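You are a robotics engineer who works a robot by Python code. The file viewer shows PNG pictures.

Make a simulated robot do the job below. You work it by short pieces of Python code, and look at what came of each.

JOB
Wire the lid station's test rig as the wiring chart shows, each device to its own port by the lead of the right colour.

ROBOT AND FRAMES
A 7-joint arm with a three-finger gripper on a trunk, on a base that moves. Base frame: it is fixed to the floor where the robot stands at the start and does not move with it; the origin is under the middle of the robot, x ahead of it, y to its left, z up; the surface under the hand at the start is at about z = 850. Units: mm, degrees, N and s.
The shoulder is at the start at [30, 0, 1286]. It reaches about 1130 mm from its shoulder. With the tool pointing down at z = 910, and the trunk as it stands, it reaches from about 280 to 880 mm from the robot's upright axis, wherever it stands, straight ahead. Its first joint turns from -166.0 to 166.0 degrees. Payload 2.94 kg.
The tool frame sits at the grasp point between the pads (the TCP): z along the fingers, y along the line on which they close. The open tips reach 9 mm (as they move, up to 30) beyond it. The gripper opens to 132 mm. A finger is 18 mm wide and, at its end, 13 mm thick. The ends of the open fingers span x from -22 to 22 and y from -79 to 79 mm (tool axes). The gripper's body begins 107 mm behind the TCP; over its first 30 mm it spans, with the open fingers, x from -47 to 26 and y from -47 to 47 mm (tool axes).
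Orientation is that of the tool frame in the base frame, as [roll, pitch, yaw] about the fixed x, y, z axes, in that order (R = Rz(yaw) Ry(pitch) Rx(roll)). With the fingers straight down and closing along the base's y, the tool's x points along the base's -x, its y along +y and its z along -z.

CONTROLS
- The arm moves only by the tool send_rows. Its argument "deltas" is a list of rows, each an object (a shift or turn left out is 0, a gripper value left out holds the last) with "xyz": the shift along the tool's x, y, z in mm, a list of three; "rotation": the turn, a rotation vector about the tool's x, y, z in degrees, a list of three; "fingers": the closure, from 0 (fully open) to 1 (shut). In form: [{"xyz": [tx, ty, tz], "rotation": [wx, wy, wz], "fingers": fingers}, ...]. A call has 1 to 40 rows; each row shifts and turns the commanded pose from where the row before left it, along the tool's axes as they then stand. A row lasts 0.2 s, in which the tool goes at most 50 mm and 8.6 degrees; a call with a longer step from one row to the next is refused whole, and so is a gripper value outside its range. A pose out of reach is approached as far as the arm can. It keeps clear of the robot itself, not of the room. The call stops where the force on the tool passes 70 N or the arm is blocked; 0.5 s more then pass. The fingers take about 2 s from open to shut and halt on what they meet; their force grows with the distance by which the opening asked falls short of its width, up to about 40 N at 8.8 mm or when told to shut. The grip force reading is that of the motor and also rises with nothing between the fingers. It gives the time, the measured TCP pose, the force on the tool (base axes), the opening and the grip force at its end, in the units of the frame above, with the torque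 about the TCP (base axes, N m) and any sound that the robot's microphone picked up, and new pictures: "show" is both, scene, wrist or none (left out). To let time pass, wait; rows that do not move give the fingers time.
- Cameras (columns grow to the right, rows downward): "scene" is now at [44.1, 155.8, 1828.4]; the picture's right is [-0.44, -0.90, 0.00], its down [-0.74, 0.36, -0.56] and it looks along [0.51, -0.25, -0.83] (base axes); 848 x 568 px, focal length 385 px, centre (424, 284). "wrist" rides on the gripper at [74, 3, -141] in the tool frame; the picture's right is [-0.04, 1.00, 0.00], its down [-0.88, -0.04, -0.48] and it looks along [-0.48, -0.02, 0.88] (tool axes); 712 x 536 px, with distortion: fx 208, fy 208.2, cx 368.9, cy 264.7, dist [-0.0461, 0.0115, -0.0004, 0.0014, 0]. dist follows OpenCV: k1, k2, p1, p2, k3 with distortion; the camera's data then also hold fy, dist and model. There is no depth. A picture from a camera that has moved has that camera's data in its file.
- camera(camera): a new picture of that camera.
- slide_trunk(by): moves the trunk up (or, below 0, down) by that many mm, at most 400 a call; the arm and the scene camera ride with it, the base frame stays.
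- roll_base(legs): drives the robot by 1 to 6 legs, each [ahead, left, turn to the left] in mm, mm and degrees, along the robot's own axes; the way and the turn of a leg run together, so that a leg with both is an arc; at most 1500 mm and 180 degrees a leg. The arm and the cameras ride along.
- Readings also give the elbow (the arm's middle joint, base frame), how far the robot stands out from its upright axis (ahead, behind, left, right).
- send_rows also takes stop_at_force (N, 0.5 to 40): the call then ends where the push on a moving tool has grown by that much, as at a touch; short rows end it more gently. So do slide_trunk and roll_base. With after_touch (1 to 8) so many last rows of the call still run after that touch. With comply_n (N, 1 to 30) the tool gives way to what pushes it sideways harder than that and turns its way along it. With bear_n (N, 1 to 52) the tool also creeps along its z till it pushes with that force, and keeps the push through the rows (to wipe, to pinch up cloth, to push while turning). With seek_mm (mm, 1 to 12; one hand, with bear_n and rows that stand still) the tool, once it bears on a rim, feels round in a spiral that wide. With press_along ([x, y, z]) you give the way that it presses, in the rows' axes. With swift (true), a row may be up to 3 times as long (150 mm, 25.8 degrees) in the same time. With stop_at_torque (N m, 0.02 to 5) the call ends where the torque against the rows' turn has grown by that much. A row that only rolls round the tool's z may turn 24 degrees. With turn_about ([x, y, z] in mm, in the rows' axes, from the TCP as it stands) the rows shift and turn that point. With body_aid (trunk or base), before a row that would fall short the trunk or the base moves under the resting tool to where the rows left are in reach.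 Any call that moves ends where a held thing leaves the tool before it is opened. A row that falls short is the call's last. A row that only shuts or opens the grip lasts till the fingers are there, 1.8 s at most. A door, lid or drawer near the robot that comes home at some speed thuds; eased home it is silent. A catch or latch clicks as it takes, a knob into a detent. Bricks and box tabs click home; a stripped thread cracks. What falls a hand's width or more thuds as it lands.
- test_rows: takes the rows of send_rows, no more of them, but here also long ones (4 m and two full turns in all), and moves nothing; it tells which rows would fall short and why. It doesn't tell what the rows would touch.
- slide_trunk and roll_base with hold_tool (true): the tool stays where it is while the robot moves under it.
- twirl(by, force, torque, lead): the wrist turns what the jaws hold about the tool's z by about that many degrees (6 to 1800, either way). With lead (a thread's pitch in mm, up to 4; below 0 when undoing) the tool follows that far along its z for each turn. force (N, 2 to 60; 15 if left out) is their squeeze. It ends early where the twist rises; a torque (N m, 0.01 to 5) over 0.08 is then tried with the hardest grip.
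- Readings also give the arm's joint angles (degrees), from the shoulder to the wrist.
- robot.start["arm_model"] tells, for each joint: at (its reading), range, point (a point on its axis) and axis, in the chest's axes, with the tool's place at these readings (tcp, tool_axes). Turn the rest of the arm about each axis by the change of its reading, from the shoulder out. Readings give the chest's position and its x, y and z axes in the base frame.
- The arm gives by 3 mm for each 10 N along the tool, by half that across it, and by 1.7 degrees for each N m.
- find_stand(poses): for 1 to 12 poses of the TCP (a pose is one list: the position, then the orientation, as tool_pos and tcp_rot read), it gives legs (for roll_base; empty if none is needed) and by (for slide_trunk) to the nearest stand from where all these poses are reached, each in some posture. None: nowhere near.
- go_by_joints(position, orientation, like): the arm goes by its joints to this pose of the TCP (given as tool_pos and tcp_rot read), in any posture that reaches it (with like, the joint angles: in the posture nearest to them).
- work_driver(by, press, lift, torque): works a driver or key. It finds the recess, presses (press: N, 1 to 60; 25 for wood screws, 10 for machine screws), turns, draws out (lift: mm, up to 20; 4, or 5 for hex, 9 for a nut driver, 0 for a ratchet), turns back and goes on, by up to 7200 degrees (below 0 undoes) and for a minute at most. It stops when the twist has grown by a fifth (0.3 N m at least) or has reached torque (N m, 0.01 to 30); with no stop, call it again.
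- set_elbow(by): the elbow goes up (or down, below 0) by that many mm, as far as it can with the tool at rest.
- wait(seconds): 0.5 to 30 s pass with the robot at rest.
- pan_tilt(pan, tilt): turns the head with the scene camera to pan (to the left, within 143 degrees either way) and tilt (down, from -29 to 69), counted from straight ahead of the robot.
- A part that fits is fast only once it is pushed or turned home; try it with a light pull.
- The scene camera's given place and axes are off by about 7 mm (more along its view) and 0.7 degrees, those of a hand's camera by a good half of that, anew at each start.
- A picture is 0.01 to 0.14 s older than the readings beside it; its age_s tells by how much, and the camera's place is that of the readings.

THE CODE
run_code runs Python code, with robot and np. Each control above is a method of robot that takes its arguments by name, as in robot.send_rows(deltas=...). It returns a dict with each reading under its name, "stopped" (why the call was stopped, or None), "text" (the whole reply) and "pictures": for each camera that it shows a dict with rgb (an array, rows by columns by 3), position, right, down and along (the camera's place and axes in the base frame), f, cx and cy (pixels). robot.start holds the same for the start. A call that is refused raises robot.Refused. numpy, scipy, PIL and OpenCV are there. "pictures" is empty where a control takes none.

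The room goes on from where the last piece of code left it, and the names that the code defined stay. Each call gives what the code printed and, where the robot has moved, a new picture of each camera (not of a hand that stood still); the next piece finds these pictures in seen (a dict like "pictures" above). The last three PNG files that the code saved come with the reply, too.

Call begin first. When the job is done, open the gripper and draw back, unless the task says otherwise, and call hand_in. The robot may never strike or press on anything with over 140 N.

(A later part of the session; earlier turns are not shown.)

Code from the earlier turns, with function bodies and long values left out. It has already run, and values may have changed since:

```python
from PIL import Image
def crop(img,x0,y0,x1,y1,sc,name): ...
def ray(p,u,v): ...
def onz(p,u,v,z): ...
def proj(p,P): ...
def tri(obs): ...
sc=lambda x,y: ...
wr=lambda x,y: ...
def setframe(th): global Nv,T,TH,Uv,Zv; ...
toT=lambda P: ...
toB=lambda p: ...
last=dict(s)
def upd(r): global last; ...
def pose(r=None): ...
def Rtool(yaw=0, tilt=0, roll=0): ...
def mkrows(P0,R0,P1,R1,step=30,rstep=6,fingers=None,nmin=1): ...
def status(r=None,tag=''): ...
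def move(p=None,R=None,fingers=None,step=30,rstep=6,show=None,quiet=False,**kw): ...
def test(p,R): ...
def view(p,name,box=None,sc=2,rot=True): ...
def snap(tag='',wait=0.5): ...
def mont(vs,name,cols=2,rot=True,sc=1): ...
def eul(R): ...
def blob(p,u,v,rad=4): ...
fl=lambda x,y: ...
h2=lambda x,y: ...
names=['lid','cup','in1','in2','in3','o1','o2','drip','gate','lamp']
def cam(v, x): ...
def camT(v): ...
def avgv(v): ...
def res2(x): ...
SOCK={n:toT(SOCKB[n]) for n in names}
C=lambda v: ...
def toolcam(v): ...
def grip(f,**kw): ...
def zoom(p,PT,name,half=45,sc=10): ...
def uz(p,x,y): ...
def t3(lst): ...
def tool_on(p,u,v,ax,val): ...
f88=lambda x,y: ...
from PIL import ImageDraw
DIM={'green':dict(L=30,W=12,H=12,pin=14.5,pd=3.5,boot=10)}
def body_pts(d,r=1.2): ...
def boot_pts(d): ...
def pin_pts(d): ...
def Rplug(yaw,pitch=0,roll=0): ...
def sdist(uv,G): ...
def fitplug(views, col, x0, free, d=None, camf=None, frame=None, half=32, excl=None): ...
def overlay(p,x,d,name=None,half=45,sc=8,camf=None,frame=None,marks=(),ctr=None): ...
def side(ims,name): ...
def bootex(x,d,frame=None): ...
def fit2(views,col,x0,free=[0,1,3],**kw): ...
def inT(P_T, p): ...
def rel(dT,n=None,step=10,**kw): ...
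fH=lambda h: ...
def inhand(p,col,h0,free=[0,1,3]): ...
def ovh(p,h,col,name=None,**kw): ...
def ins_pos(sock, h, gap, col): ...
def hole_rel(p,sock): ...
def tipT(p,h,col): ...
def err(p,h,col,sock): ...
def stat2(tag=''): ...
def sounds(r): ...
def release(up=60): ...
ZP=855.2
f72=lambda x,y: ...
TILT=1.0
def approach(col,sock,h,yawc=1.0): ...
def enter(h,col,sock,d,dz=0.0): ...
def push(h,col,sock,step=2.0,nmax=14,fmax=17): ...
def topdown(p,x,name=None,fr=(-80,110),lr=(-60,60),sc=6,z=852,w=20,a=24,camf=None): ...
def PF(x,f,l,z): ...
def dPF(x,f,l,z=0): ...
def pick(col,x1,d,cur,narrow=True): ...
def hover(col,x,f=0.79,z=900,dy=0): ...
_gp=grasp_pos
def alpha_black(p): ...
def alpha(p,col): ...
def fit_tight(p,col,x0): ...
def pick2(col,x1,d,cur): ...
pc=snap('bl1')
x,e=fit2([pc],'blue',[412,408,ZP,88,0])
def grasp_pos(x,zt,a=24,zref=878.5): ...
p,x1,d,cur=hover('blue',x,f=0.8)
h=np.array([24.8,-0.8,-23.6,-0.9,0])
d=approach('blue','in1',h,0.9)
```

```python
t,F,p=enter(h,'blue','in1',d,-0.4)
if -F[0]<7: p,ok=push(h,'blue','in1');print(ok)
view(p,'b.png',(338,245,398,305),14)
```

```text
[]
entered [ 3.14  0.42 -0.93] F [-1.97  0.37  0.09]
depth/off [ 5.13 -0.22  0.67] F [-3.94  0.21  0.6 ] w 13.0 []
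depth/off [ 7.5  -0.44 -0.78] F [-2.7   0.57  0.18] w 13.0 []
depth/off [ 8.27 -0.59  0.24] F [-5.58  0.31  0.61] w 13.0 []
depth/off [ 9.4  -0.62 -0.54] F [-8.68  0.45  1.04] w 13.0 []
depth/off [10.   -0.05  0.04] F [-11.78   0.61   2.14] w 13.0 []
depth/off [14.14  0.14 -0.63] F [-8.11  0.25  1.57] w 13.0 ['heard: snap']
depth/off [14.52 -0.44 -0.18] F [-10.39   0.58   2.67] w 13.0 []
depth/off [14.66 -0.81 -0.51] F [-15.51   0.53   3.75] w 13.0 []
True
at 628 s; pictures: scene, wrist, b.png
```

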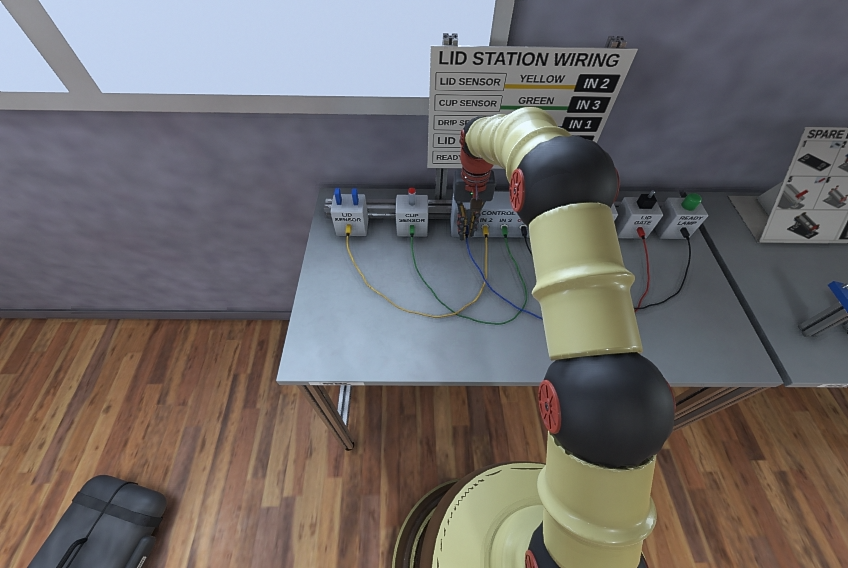

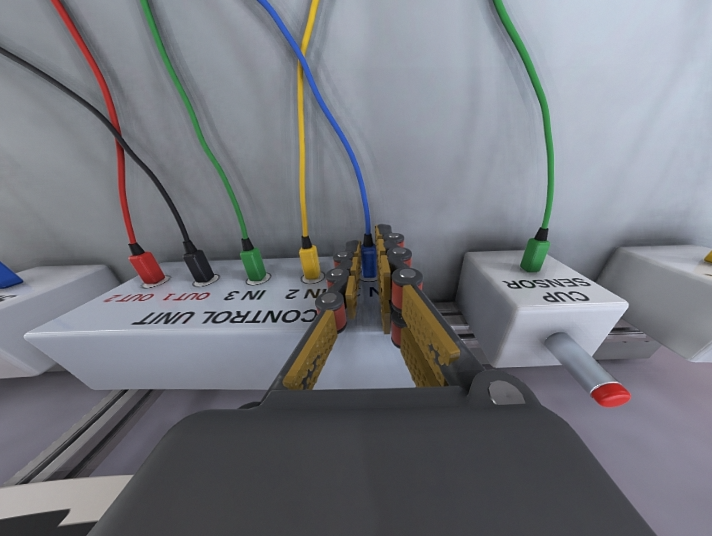

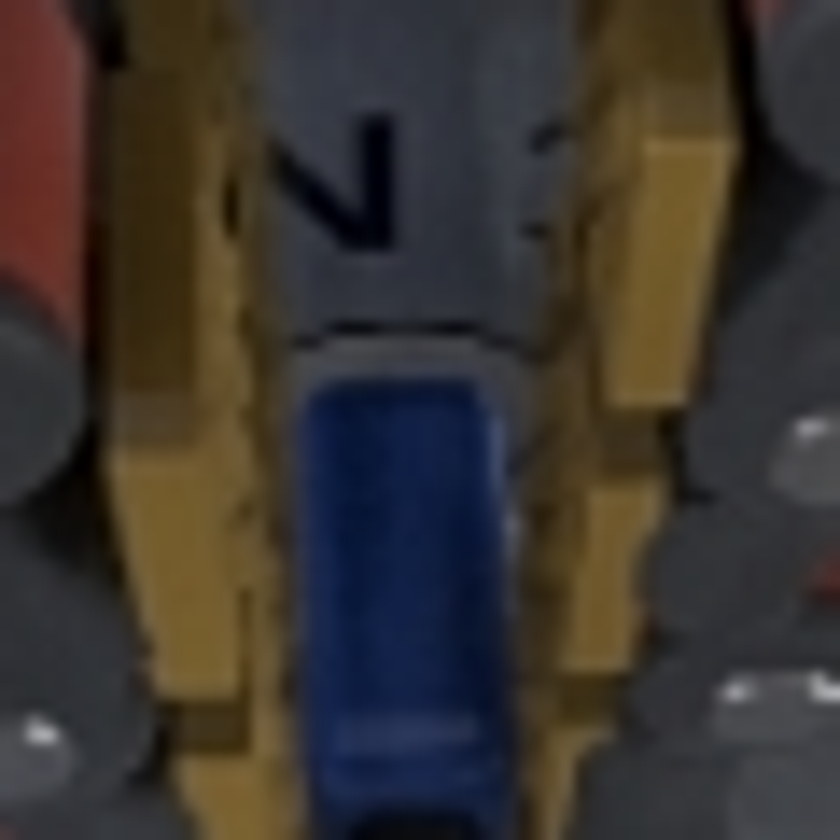

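```python
release(70)
move([690,236,1010],Rtool(0,TILT),step=20)
move([690,200,1010],Rtool(90,0),step=30,fingers=0.8)
COL={'lid':'yellow','cup':'green','in1':'blue','in2':'yellow','in3':'green','o1':'black','o2':'red','drip':'blue','gate':'red','lamp':'black'}
ims={}
for u_,ks in((590,['lid']),(440,['cup']),(290,['in1','in2']),(170,['in3','o1','o2']),(-70,['drip']),(-220,['gate','lamp'])):
    tt=test([735,u_,995],Rtool(90,0))
    if 'every' not in tt: print(u_,tt);continue
    move([735,u_,995],Rtool(90,0),step=30);p=snap('chk')
    for k in ks:
        xx=np.r_[SOCK[k],0,0];ims[k]=overlay(p,xx,DIM[COL[k]],half=30,sc=6)
        box,sc_=p['zb'];ims[k+'_raw']=Image.fromarray(np.asarray(p['rgb'])).crop(box).resize((360,360),Image.BICUBIC).rotate(180)
def grid(keys,name):
    M=Image.new('RGB',(360*5,720))
    for i,k in enumerate(keys):
        if k in ims: M.paste(ims[k],(360*(i%5),360*(i//5)));ImageDraw.Draw(M).text((360*(i%5)+5,360*(i//5)+5),k,fill=(255,0,0))
    M.save(name)
grid(names,'a.png');grid([k+'_raw' for k in names],'b.png')
```

```text
relax F [-8.28  0.57  0.07] []
relax F [-4.42  0.43 -1.04] []
[]
 t 631.8 T [755.95 235.12 917.5 ] yaw/roll/tilt [ 0.42 -0.1   0.5 ] F [-0.06 -0.13  0.6 ] w 30.1 gf 0.7 stop None 
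[]
 t 634.1 T [732.32 235.49 987.9 ] yaw/roll/tilt [0.32 0.3  1.  ] F [-0.65  0.29  0.8 ] w 30.1 gf 0.0 stop None 
 t 635.2 T [ 689.76  236.24 1010.4 ] yaw/roll/tilt [ 0.31 -0.2   1.1 ] F [ 0.13 -0.06  0.  ] w 30.1 gf 0.2 stop None 
 t 638.7 T [ 690.06  200.64 1011.5 ] yaw/roll/tilt [89.82  0.1   0.2 ] F [-0.63 -0.03  0.4 ] w 26.4 gf 0.0 stop None 
 t 642.6 T [737.02 590.88 992.  ] yaw/roll/tilt [89.82  0.2  -0.1 ] F [-0.45  0.04  0.3 ] w 26.4 gf 0.1 stop None 
 t 645.5 T [732.8  437.35 996.  ] yaw/roll/tilt [90.32 -0.3  -0.  ] F [-0.35  0.08  0.  ] w 26.4 gf 0.2 stop None 
 t 647.6 T [734.98 290.8  996.  ] yaw/roll/tilt [89.92  0.1  -0.  ] F [-0.47 -0.18 -0.6 ] w 26.4 gf 0.0 stop None 
 t 649.8 T [734.47 169.71 991.4 ] yaw/roll/tilt [89.82 -0.2  -0.  ] F [ 1.39 -0.53  0.2 ] w 26.4 gf 0.1 stop None 
 t 652.9 T [735.29 -70.04 995.3 ] yaw/roll/tilt [90.32  0.    0.3 ] F [-0.49 -0.4  -0.4 ] w 26.4 gf 0.0 stop None 
 t 655.0 T [ 735.46 -218.87  995.2 ] yaw/roll/tilt [89.82  0.2   0.  ] F [-0.6  -0.12 -0.2 ] w 26.4 gf 0.1 stop None
at 656 s; pictures: scene, wrist, a.png, b.png
```

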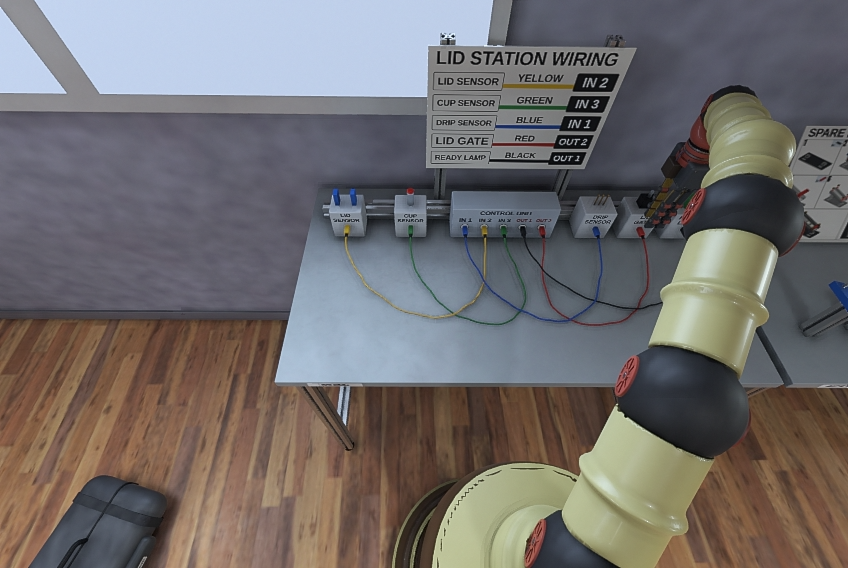

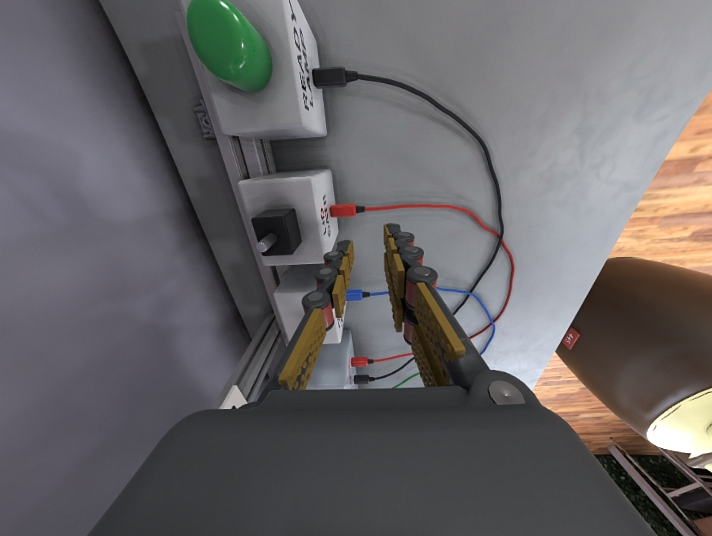

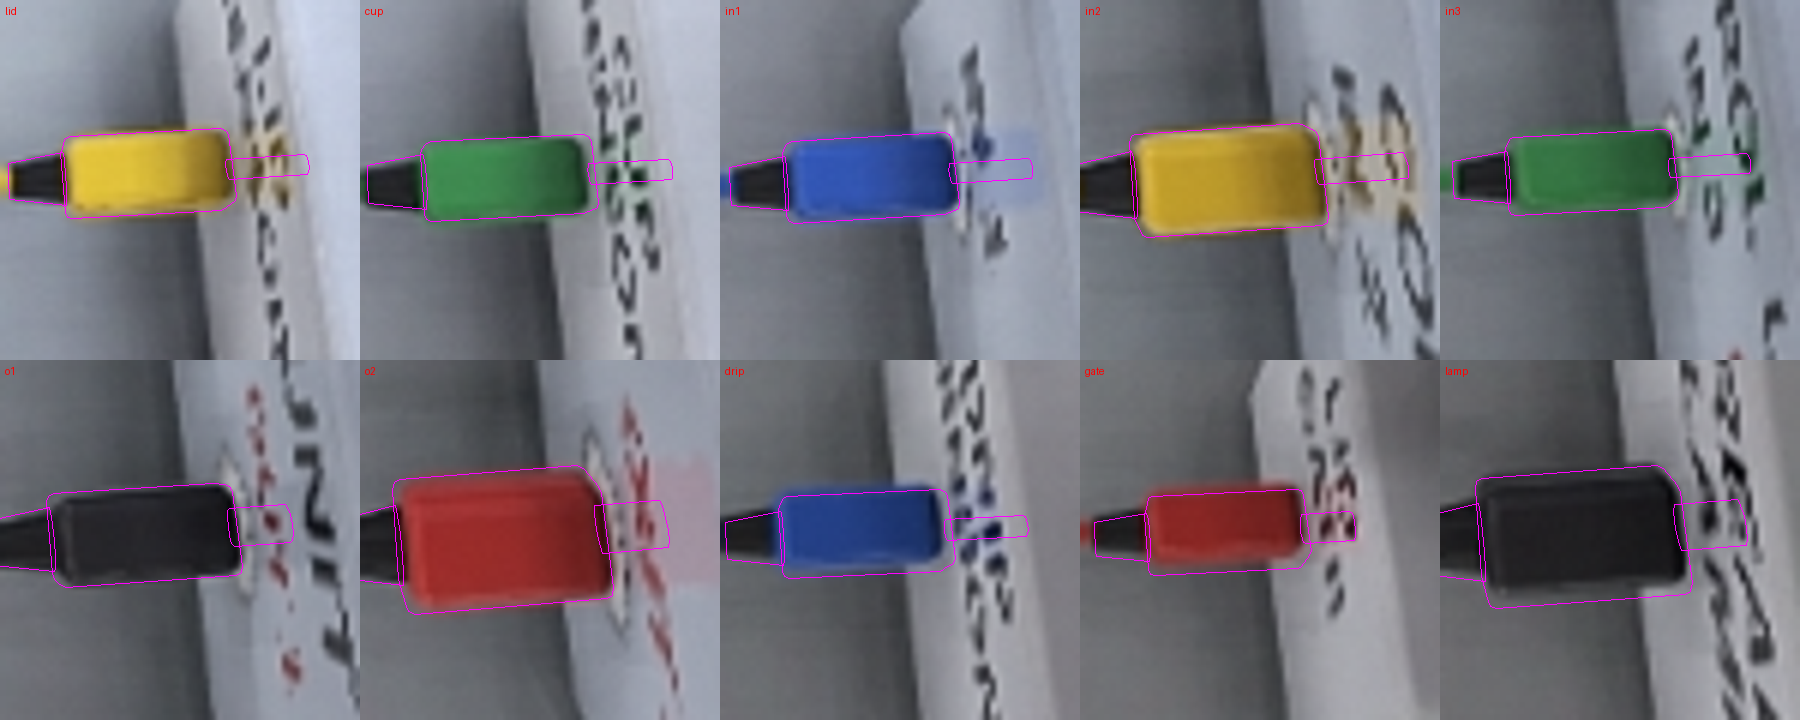

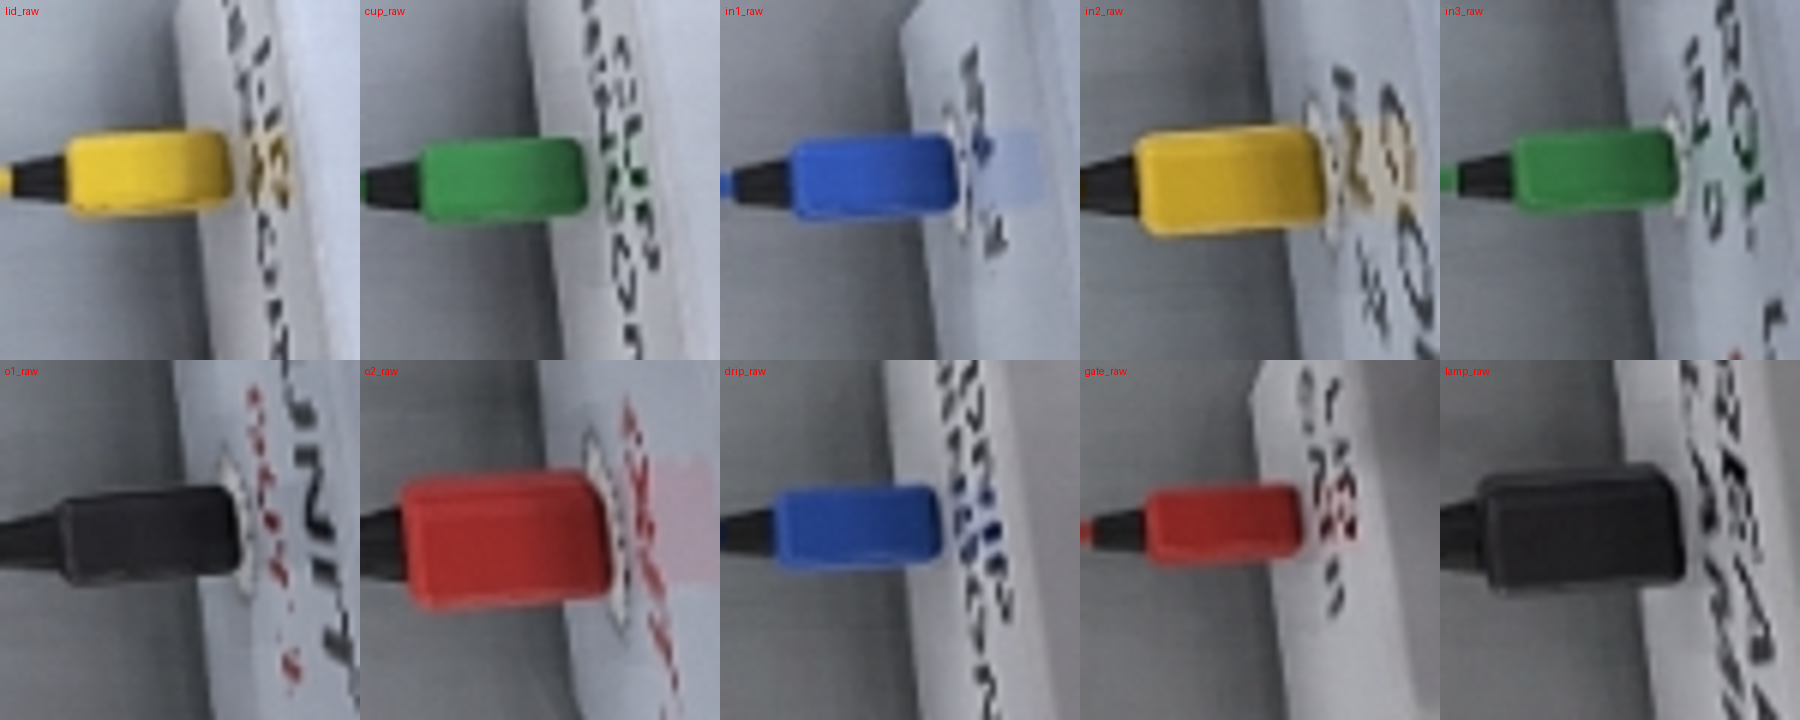

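```python
out=[]
move([720,-100,1030],Rtool(90,0),step=30)
for u_,k in((-40,'drip'),(460,'cup')):
    for n_ in(768,745):
        tt=test([n_,u_,1025],Rtool(90,0))
        if 'every' not in tt: print(tt);continue
        move([n_,u_,1025],Rtool(90,0),step=30);p=snap('chk2')
        xx=np.r_[SOCK[k],0,0];xf,e=fit2([p],COL[k],xx,[0,1]);print(k,xf[:2]-SOCK[k][:2],e)
        out.append(overlay(p,xx,DIM[COL[k]],half=28,sc=8))
side(out,'a.png')
```

```text
t 657.0 T [ 718.92  -98.61 1029.4 ] yaw/roll/tilt [89.92  0.1  -0.2 ] F [-0.26  0.11 -1.  ] w 26.4 gf 0.1 stop None 
 t 658.2 T [ 769.45  -41.44 1025.2 ] yaw/roll/tilt [90.32  0.2   0.  ] F [-0.24 -0.2  -1.  ] w 26.4 gf 0.0 stop None 
drip [-1.95  1.26] 0.21414328807356925
 t 660.1 T [ 742.78  -39.89 1027.5 ] yaw/roll/tilt [89.72 -0.2   0.1 ] F [-0.52  1.62 -0.6 ] w 26.4 gf 0.2 stop None 
drip [-2.59  0.55] 0.19761826634060362
 t 664.6 T [ 765.66  462.12 1025.2 ] yaw/roll/tilt [90.22 -0.1   0.1 ] F [-0.25  0.65  0.9 ] w 26.4 gf 0.0 stop None 
cup [-1.87 -0.26] 0.17325556686229554
 t 666.5 T [ 746.17  457.88 1024.1 ] yaw/roll/tilt [90.22  0.   -0.  ] F [-0.54 -0.53  0.8 ] w 26.4 gf 0.1 stop None 
cup [-2.18  0.24] 0.16533328856594065
at 667 s; pictures: scene, wrist, a.png
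```

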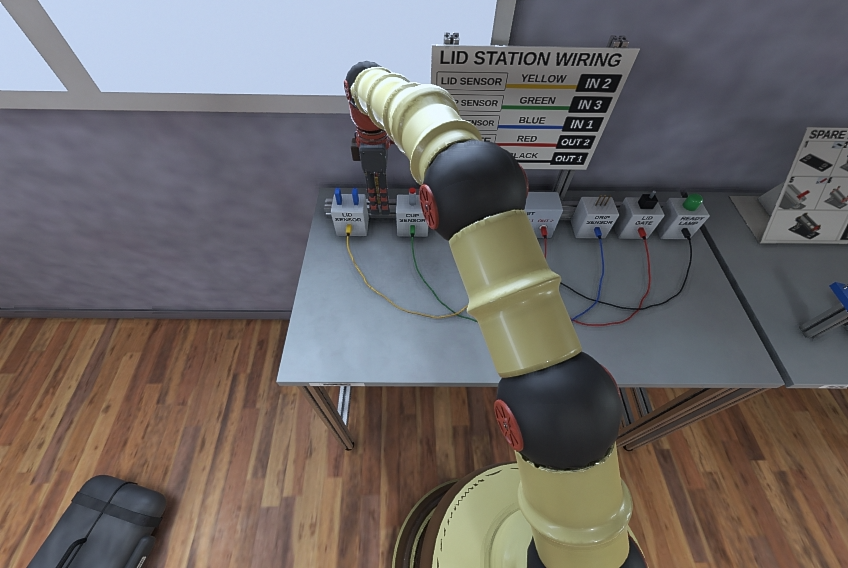

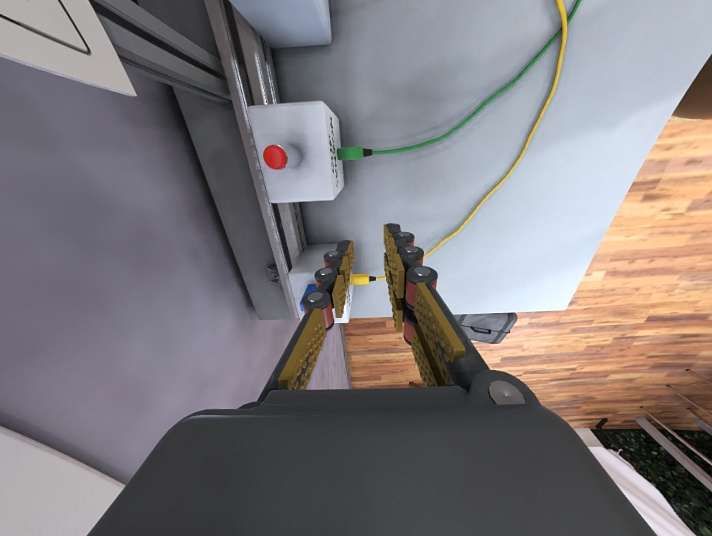

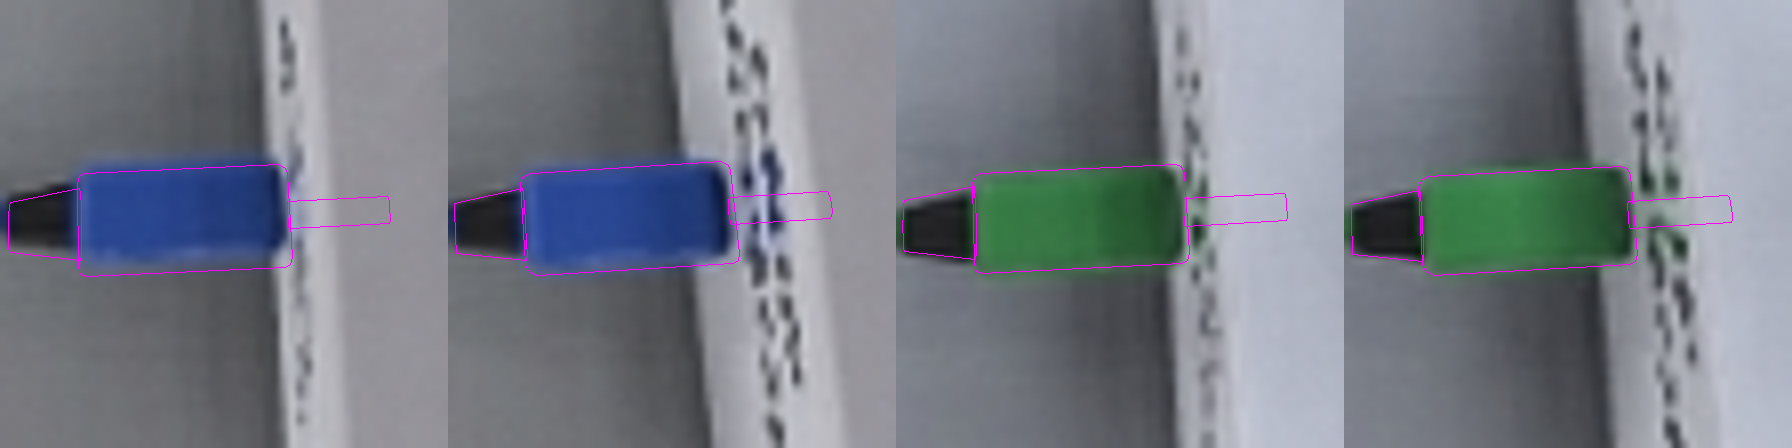

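```python
move([600,350,1100],Rtool(30,0),step=35)
move([470,-60,1200],Rtool(0,0),step=40,fingers=0.0)
grip(0.0);upd(robot.wait(seconds=2));status();print(sounds(last))
S=robot.camera(camera='scene')['pictures']['scene'];view(S,'a.png',(270,35,750,395),3,False)
```

```text
t 669.7 T [ 598.51  351.64 1098.1 ] yaw/roll/tilt [29.72 -0.    0.3 ] F [-0.23 -0.52  0.  ] w 26.4 gf 0.2 stop None 
 t 672.7 T [ 471.45  -63.27 1203.2 ] yaw/roll/tilt [ 0.12  0.3  -0.2 ] F [0.86 0.55 0.  ] w 131.8 gf 0.0 stop None 
 t 675.7 T [ 472.36  -62.27 1202.6 ] yaw/roll/tilt [ 0.12  0.   -0.1 ] F [-0.04 -0.45  0.2 ] w 131.8 gf 0.1 stop None 
[]
at 676 s; pictures: scene, wrist, a.png
```

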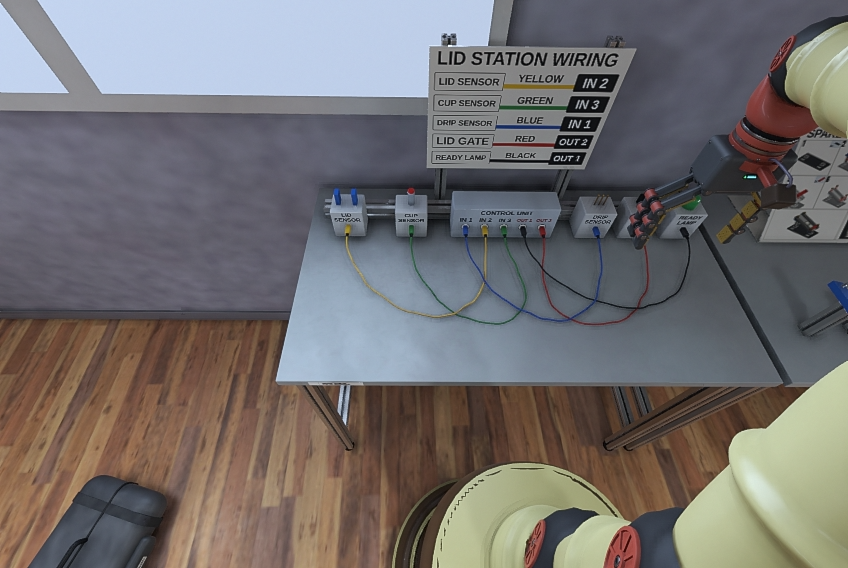

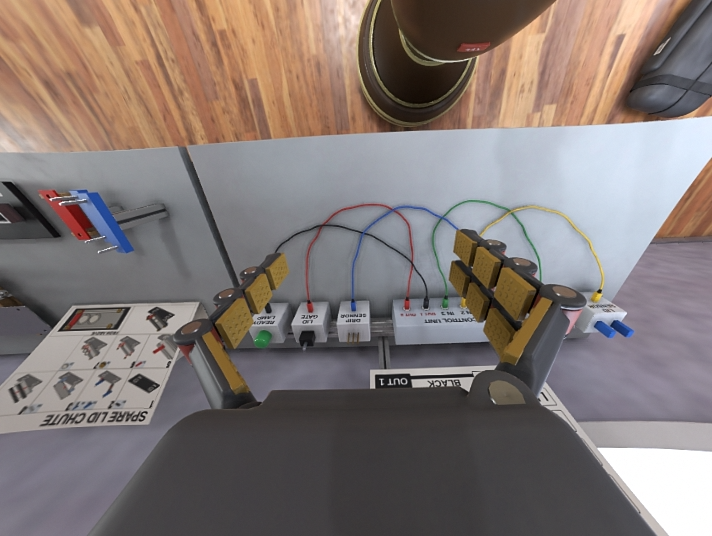

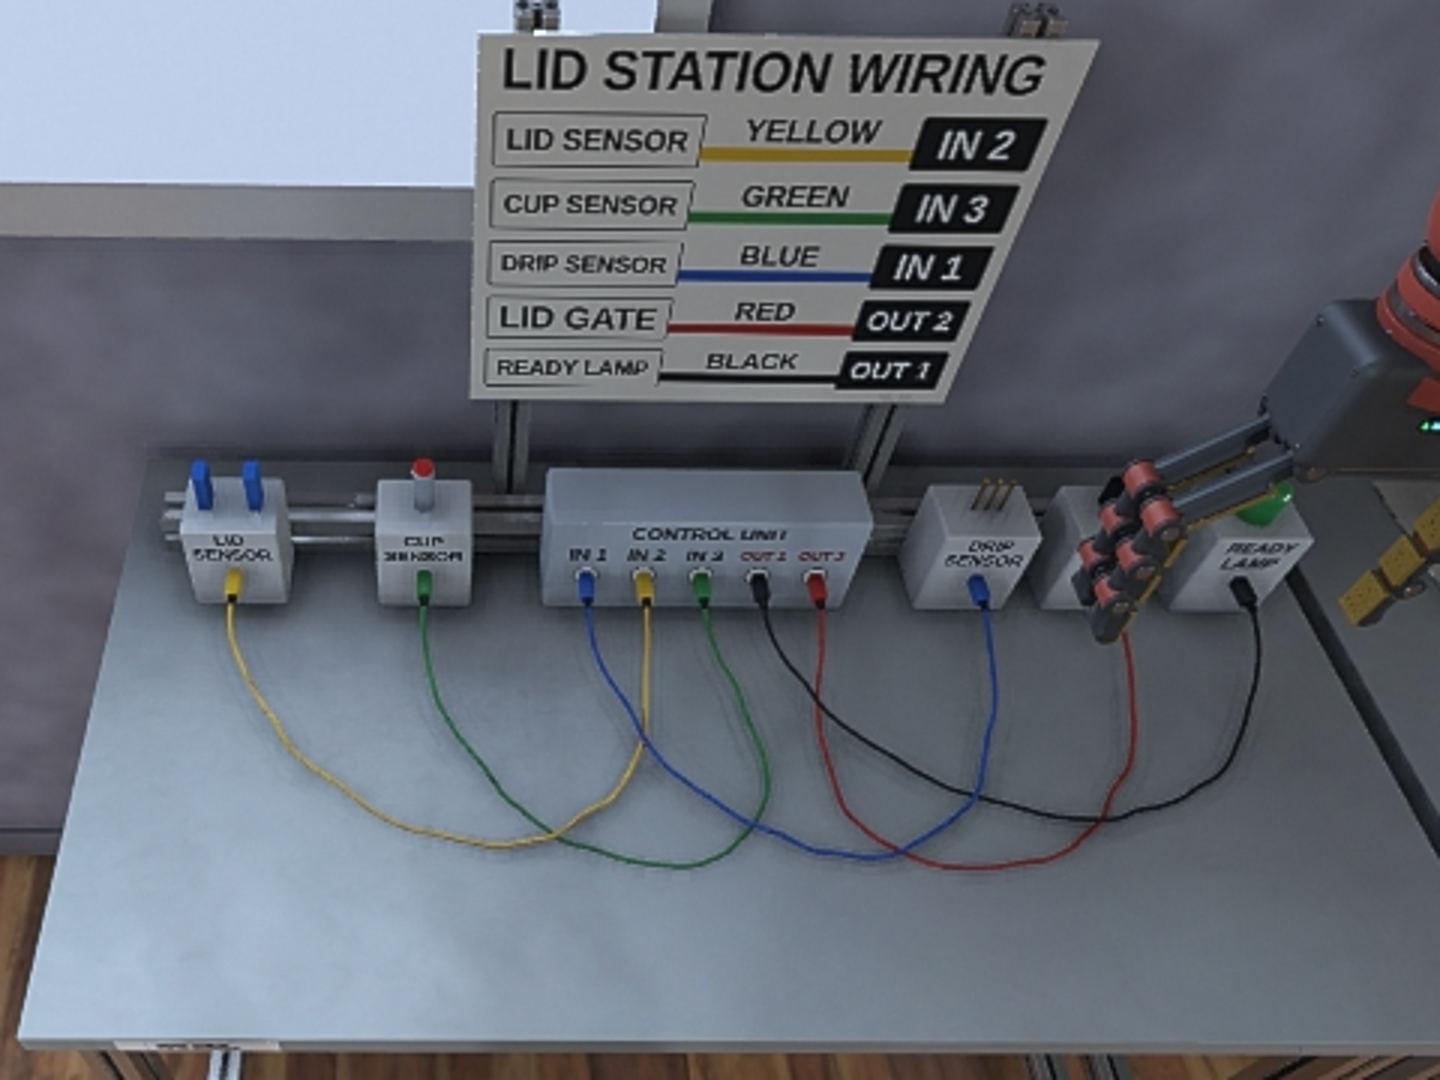

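Request:
hand_in()

```text
Handed in.
```

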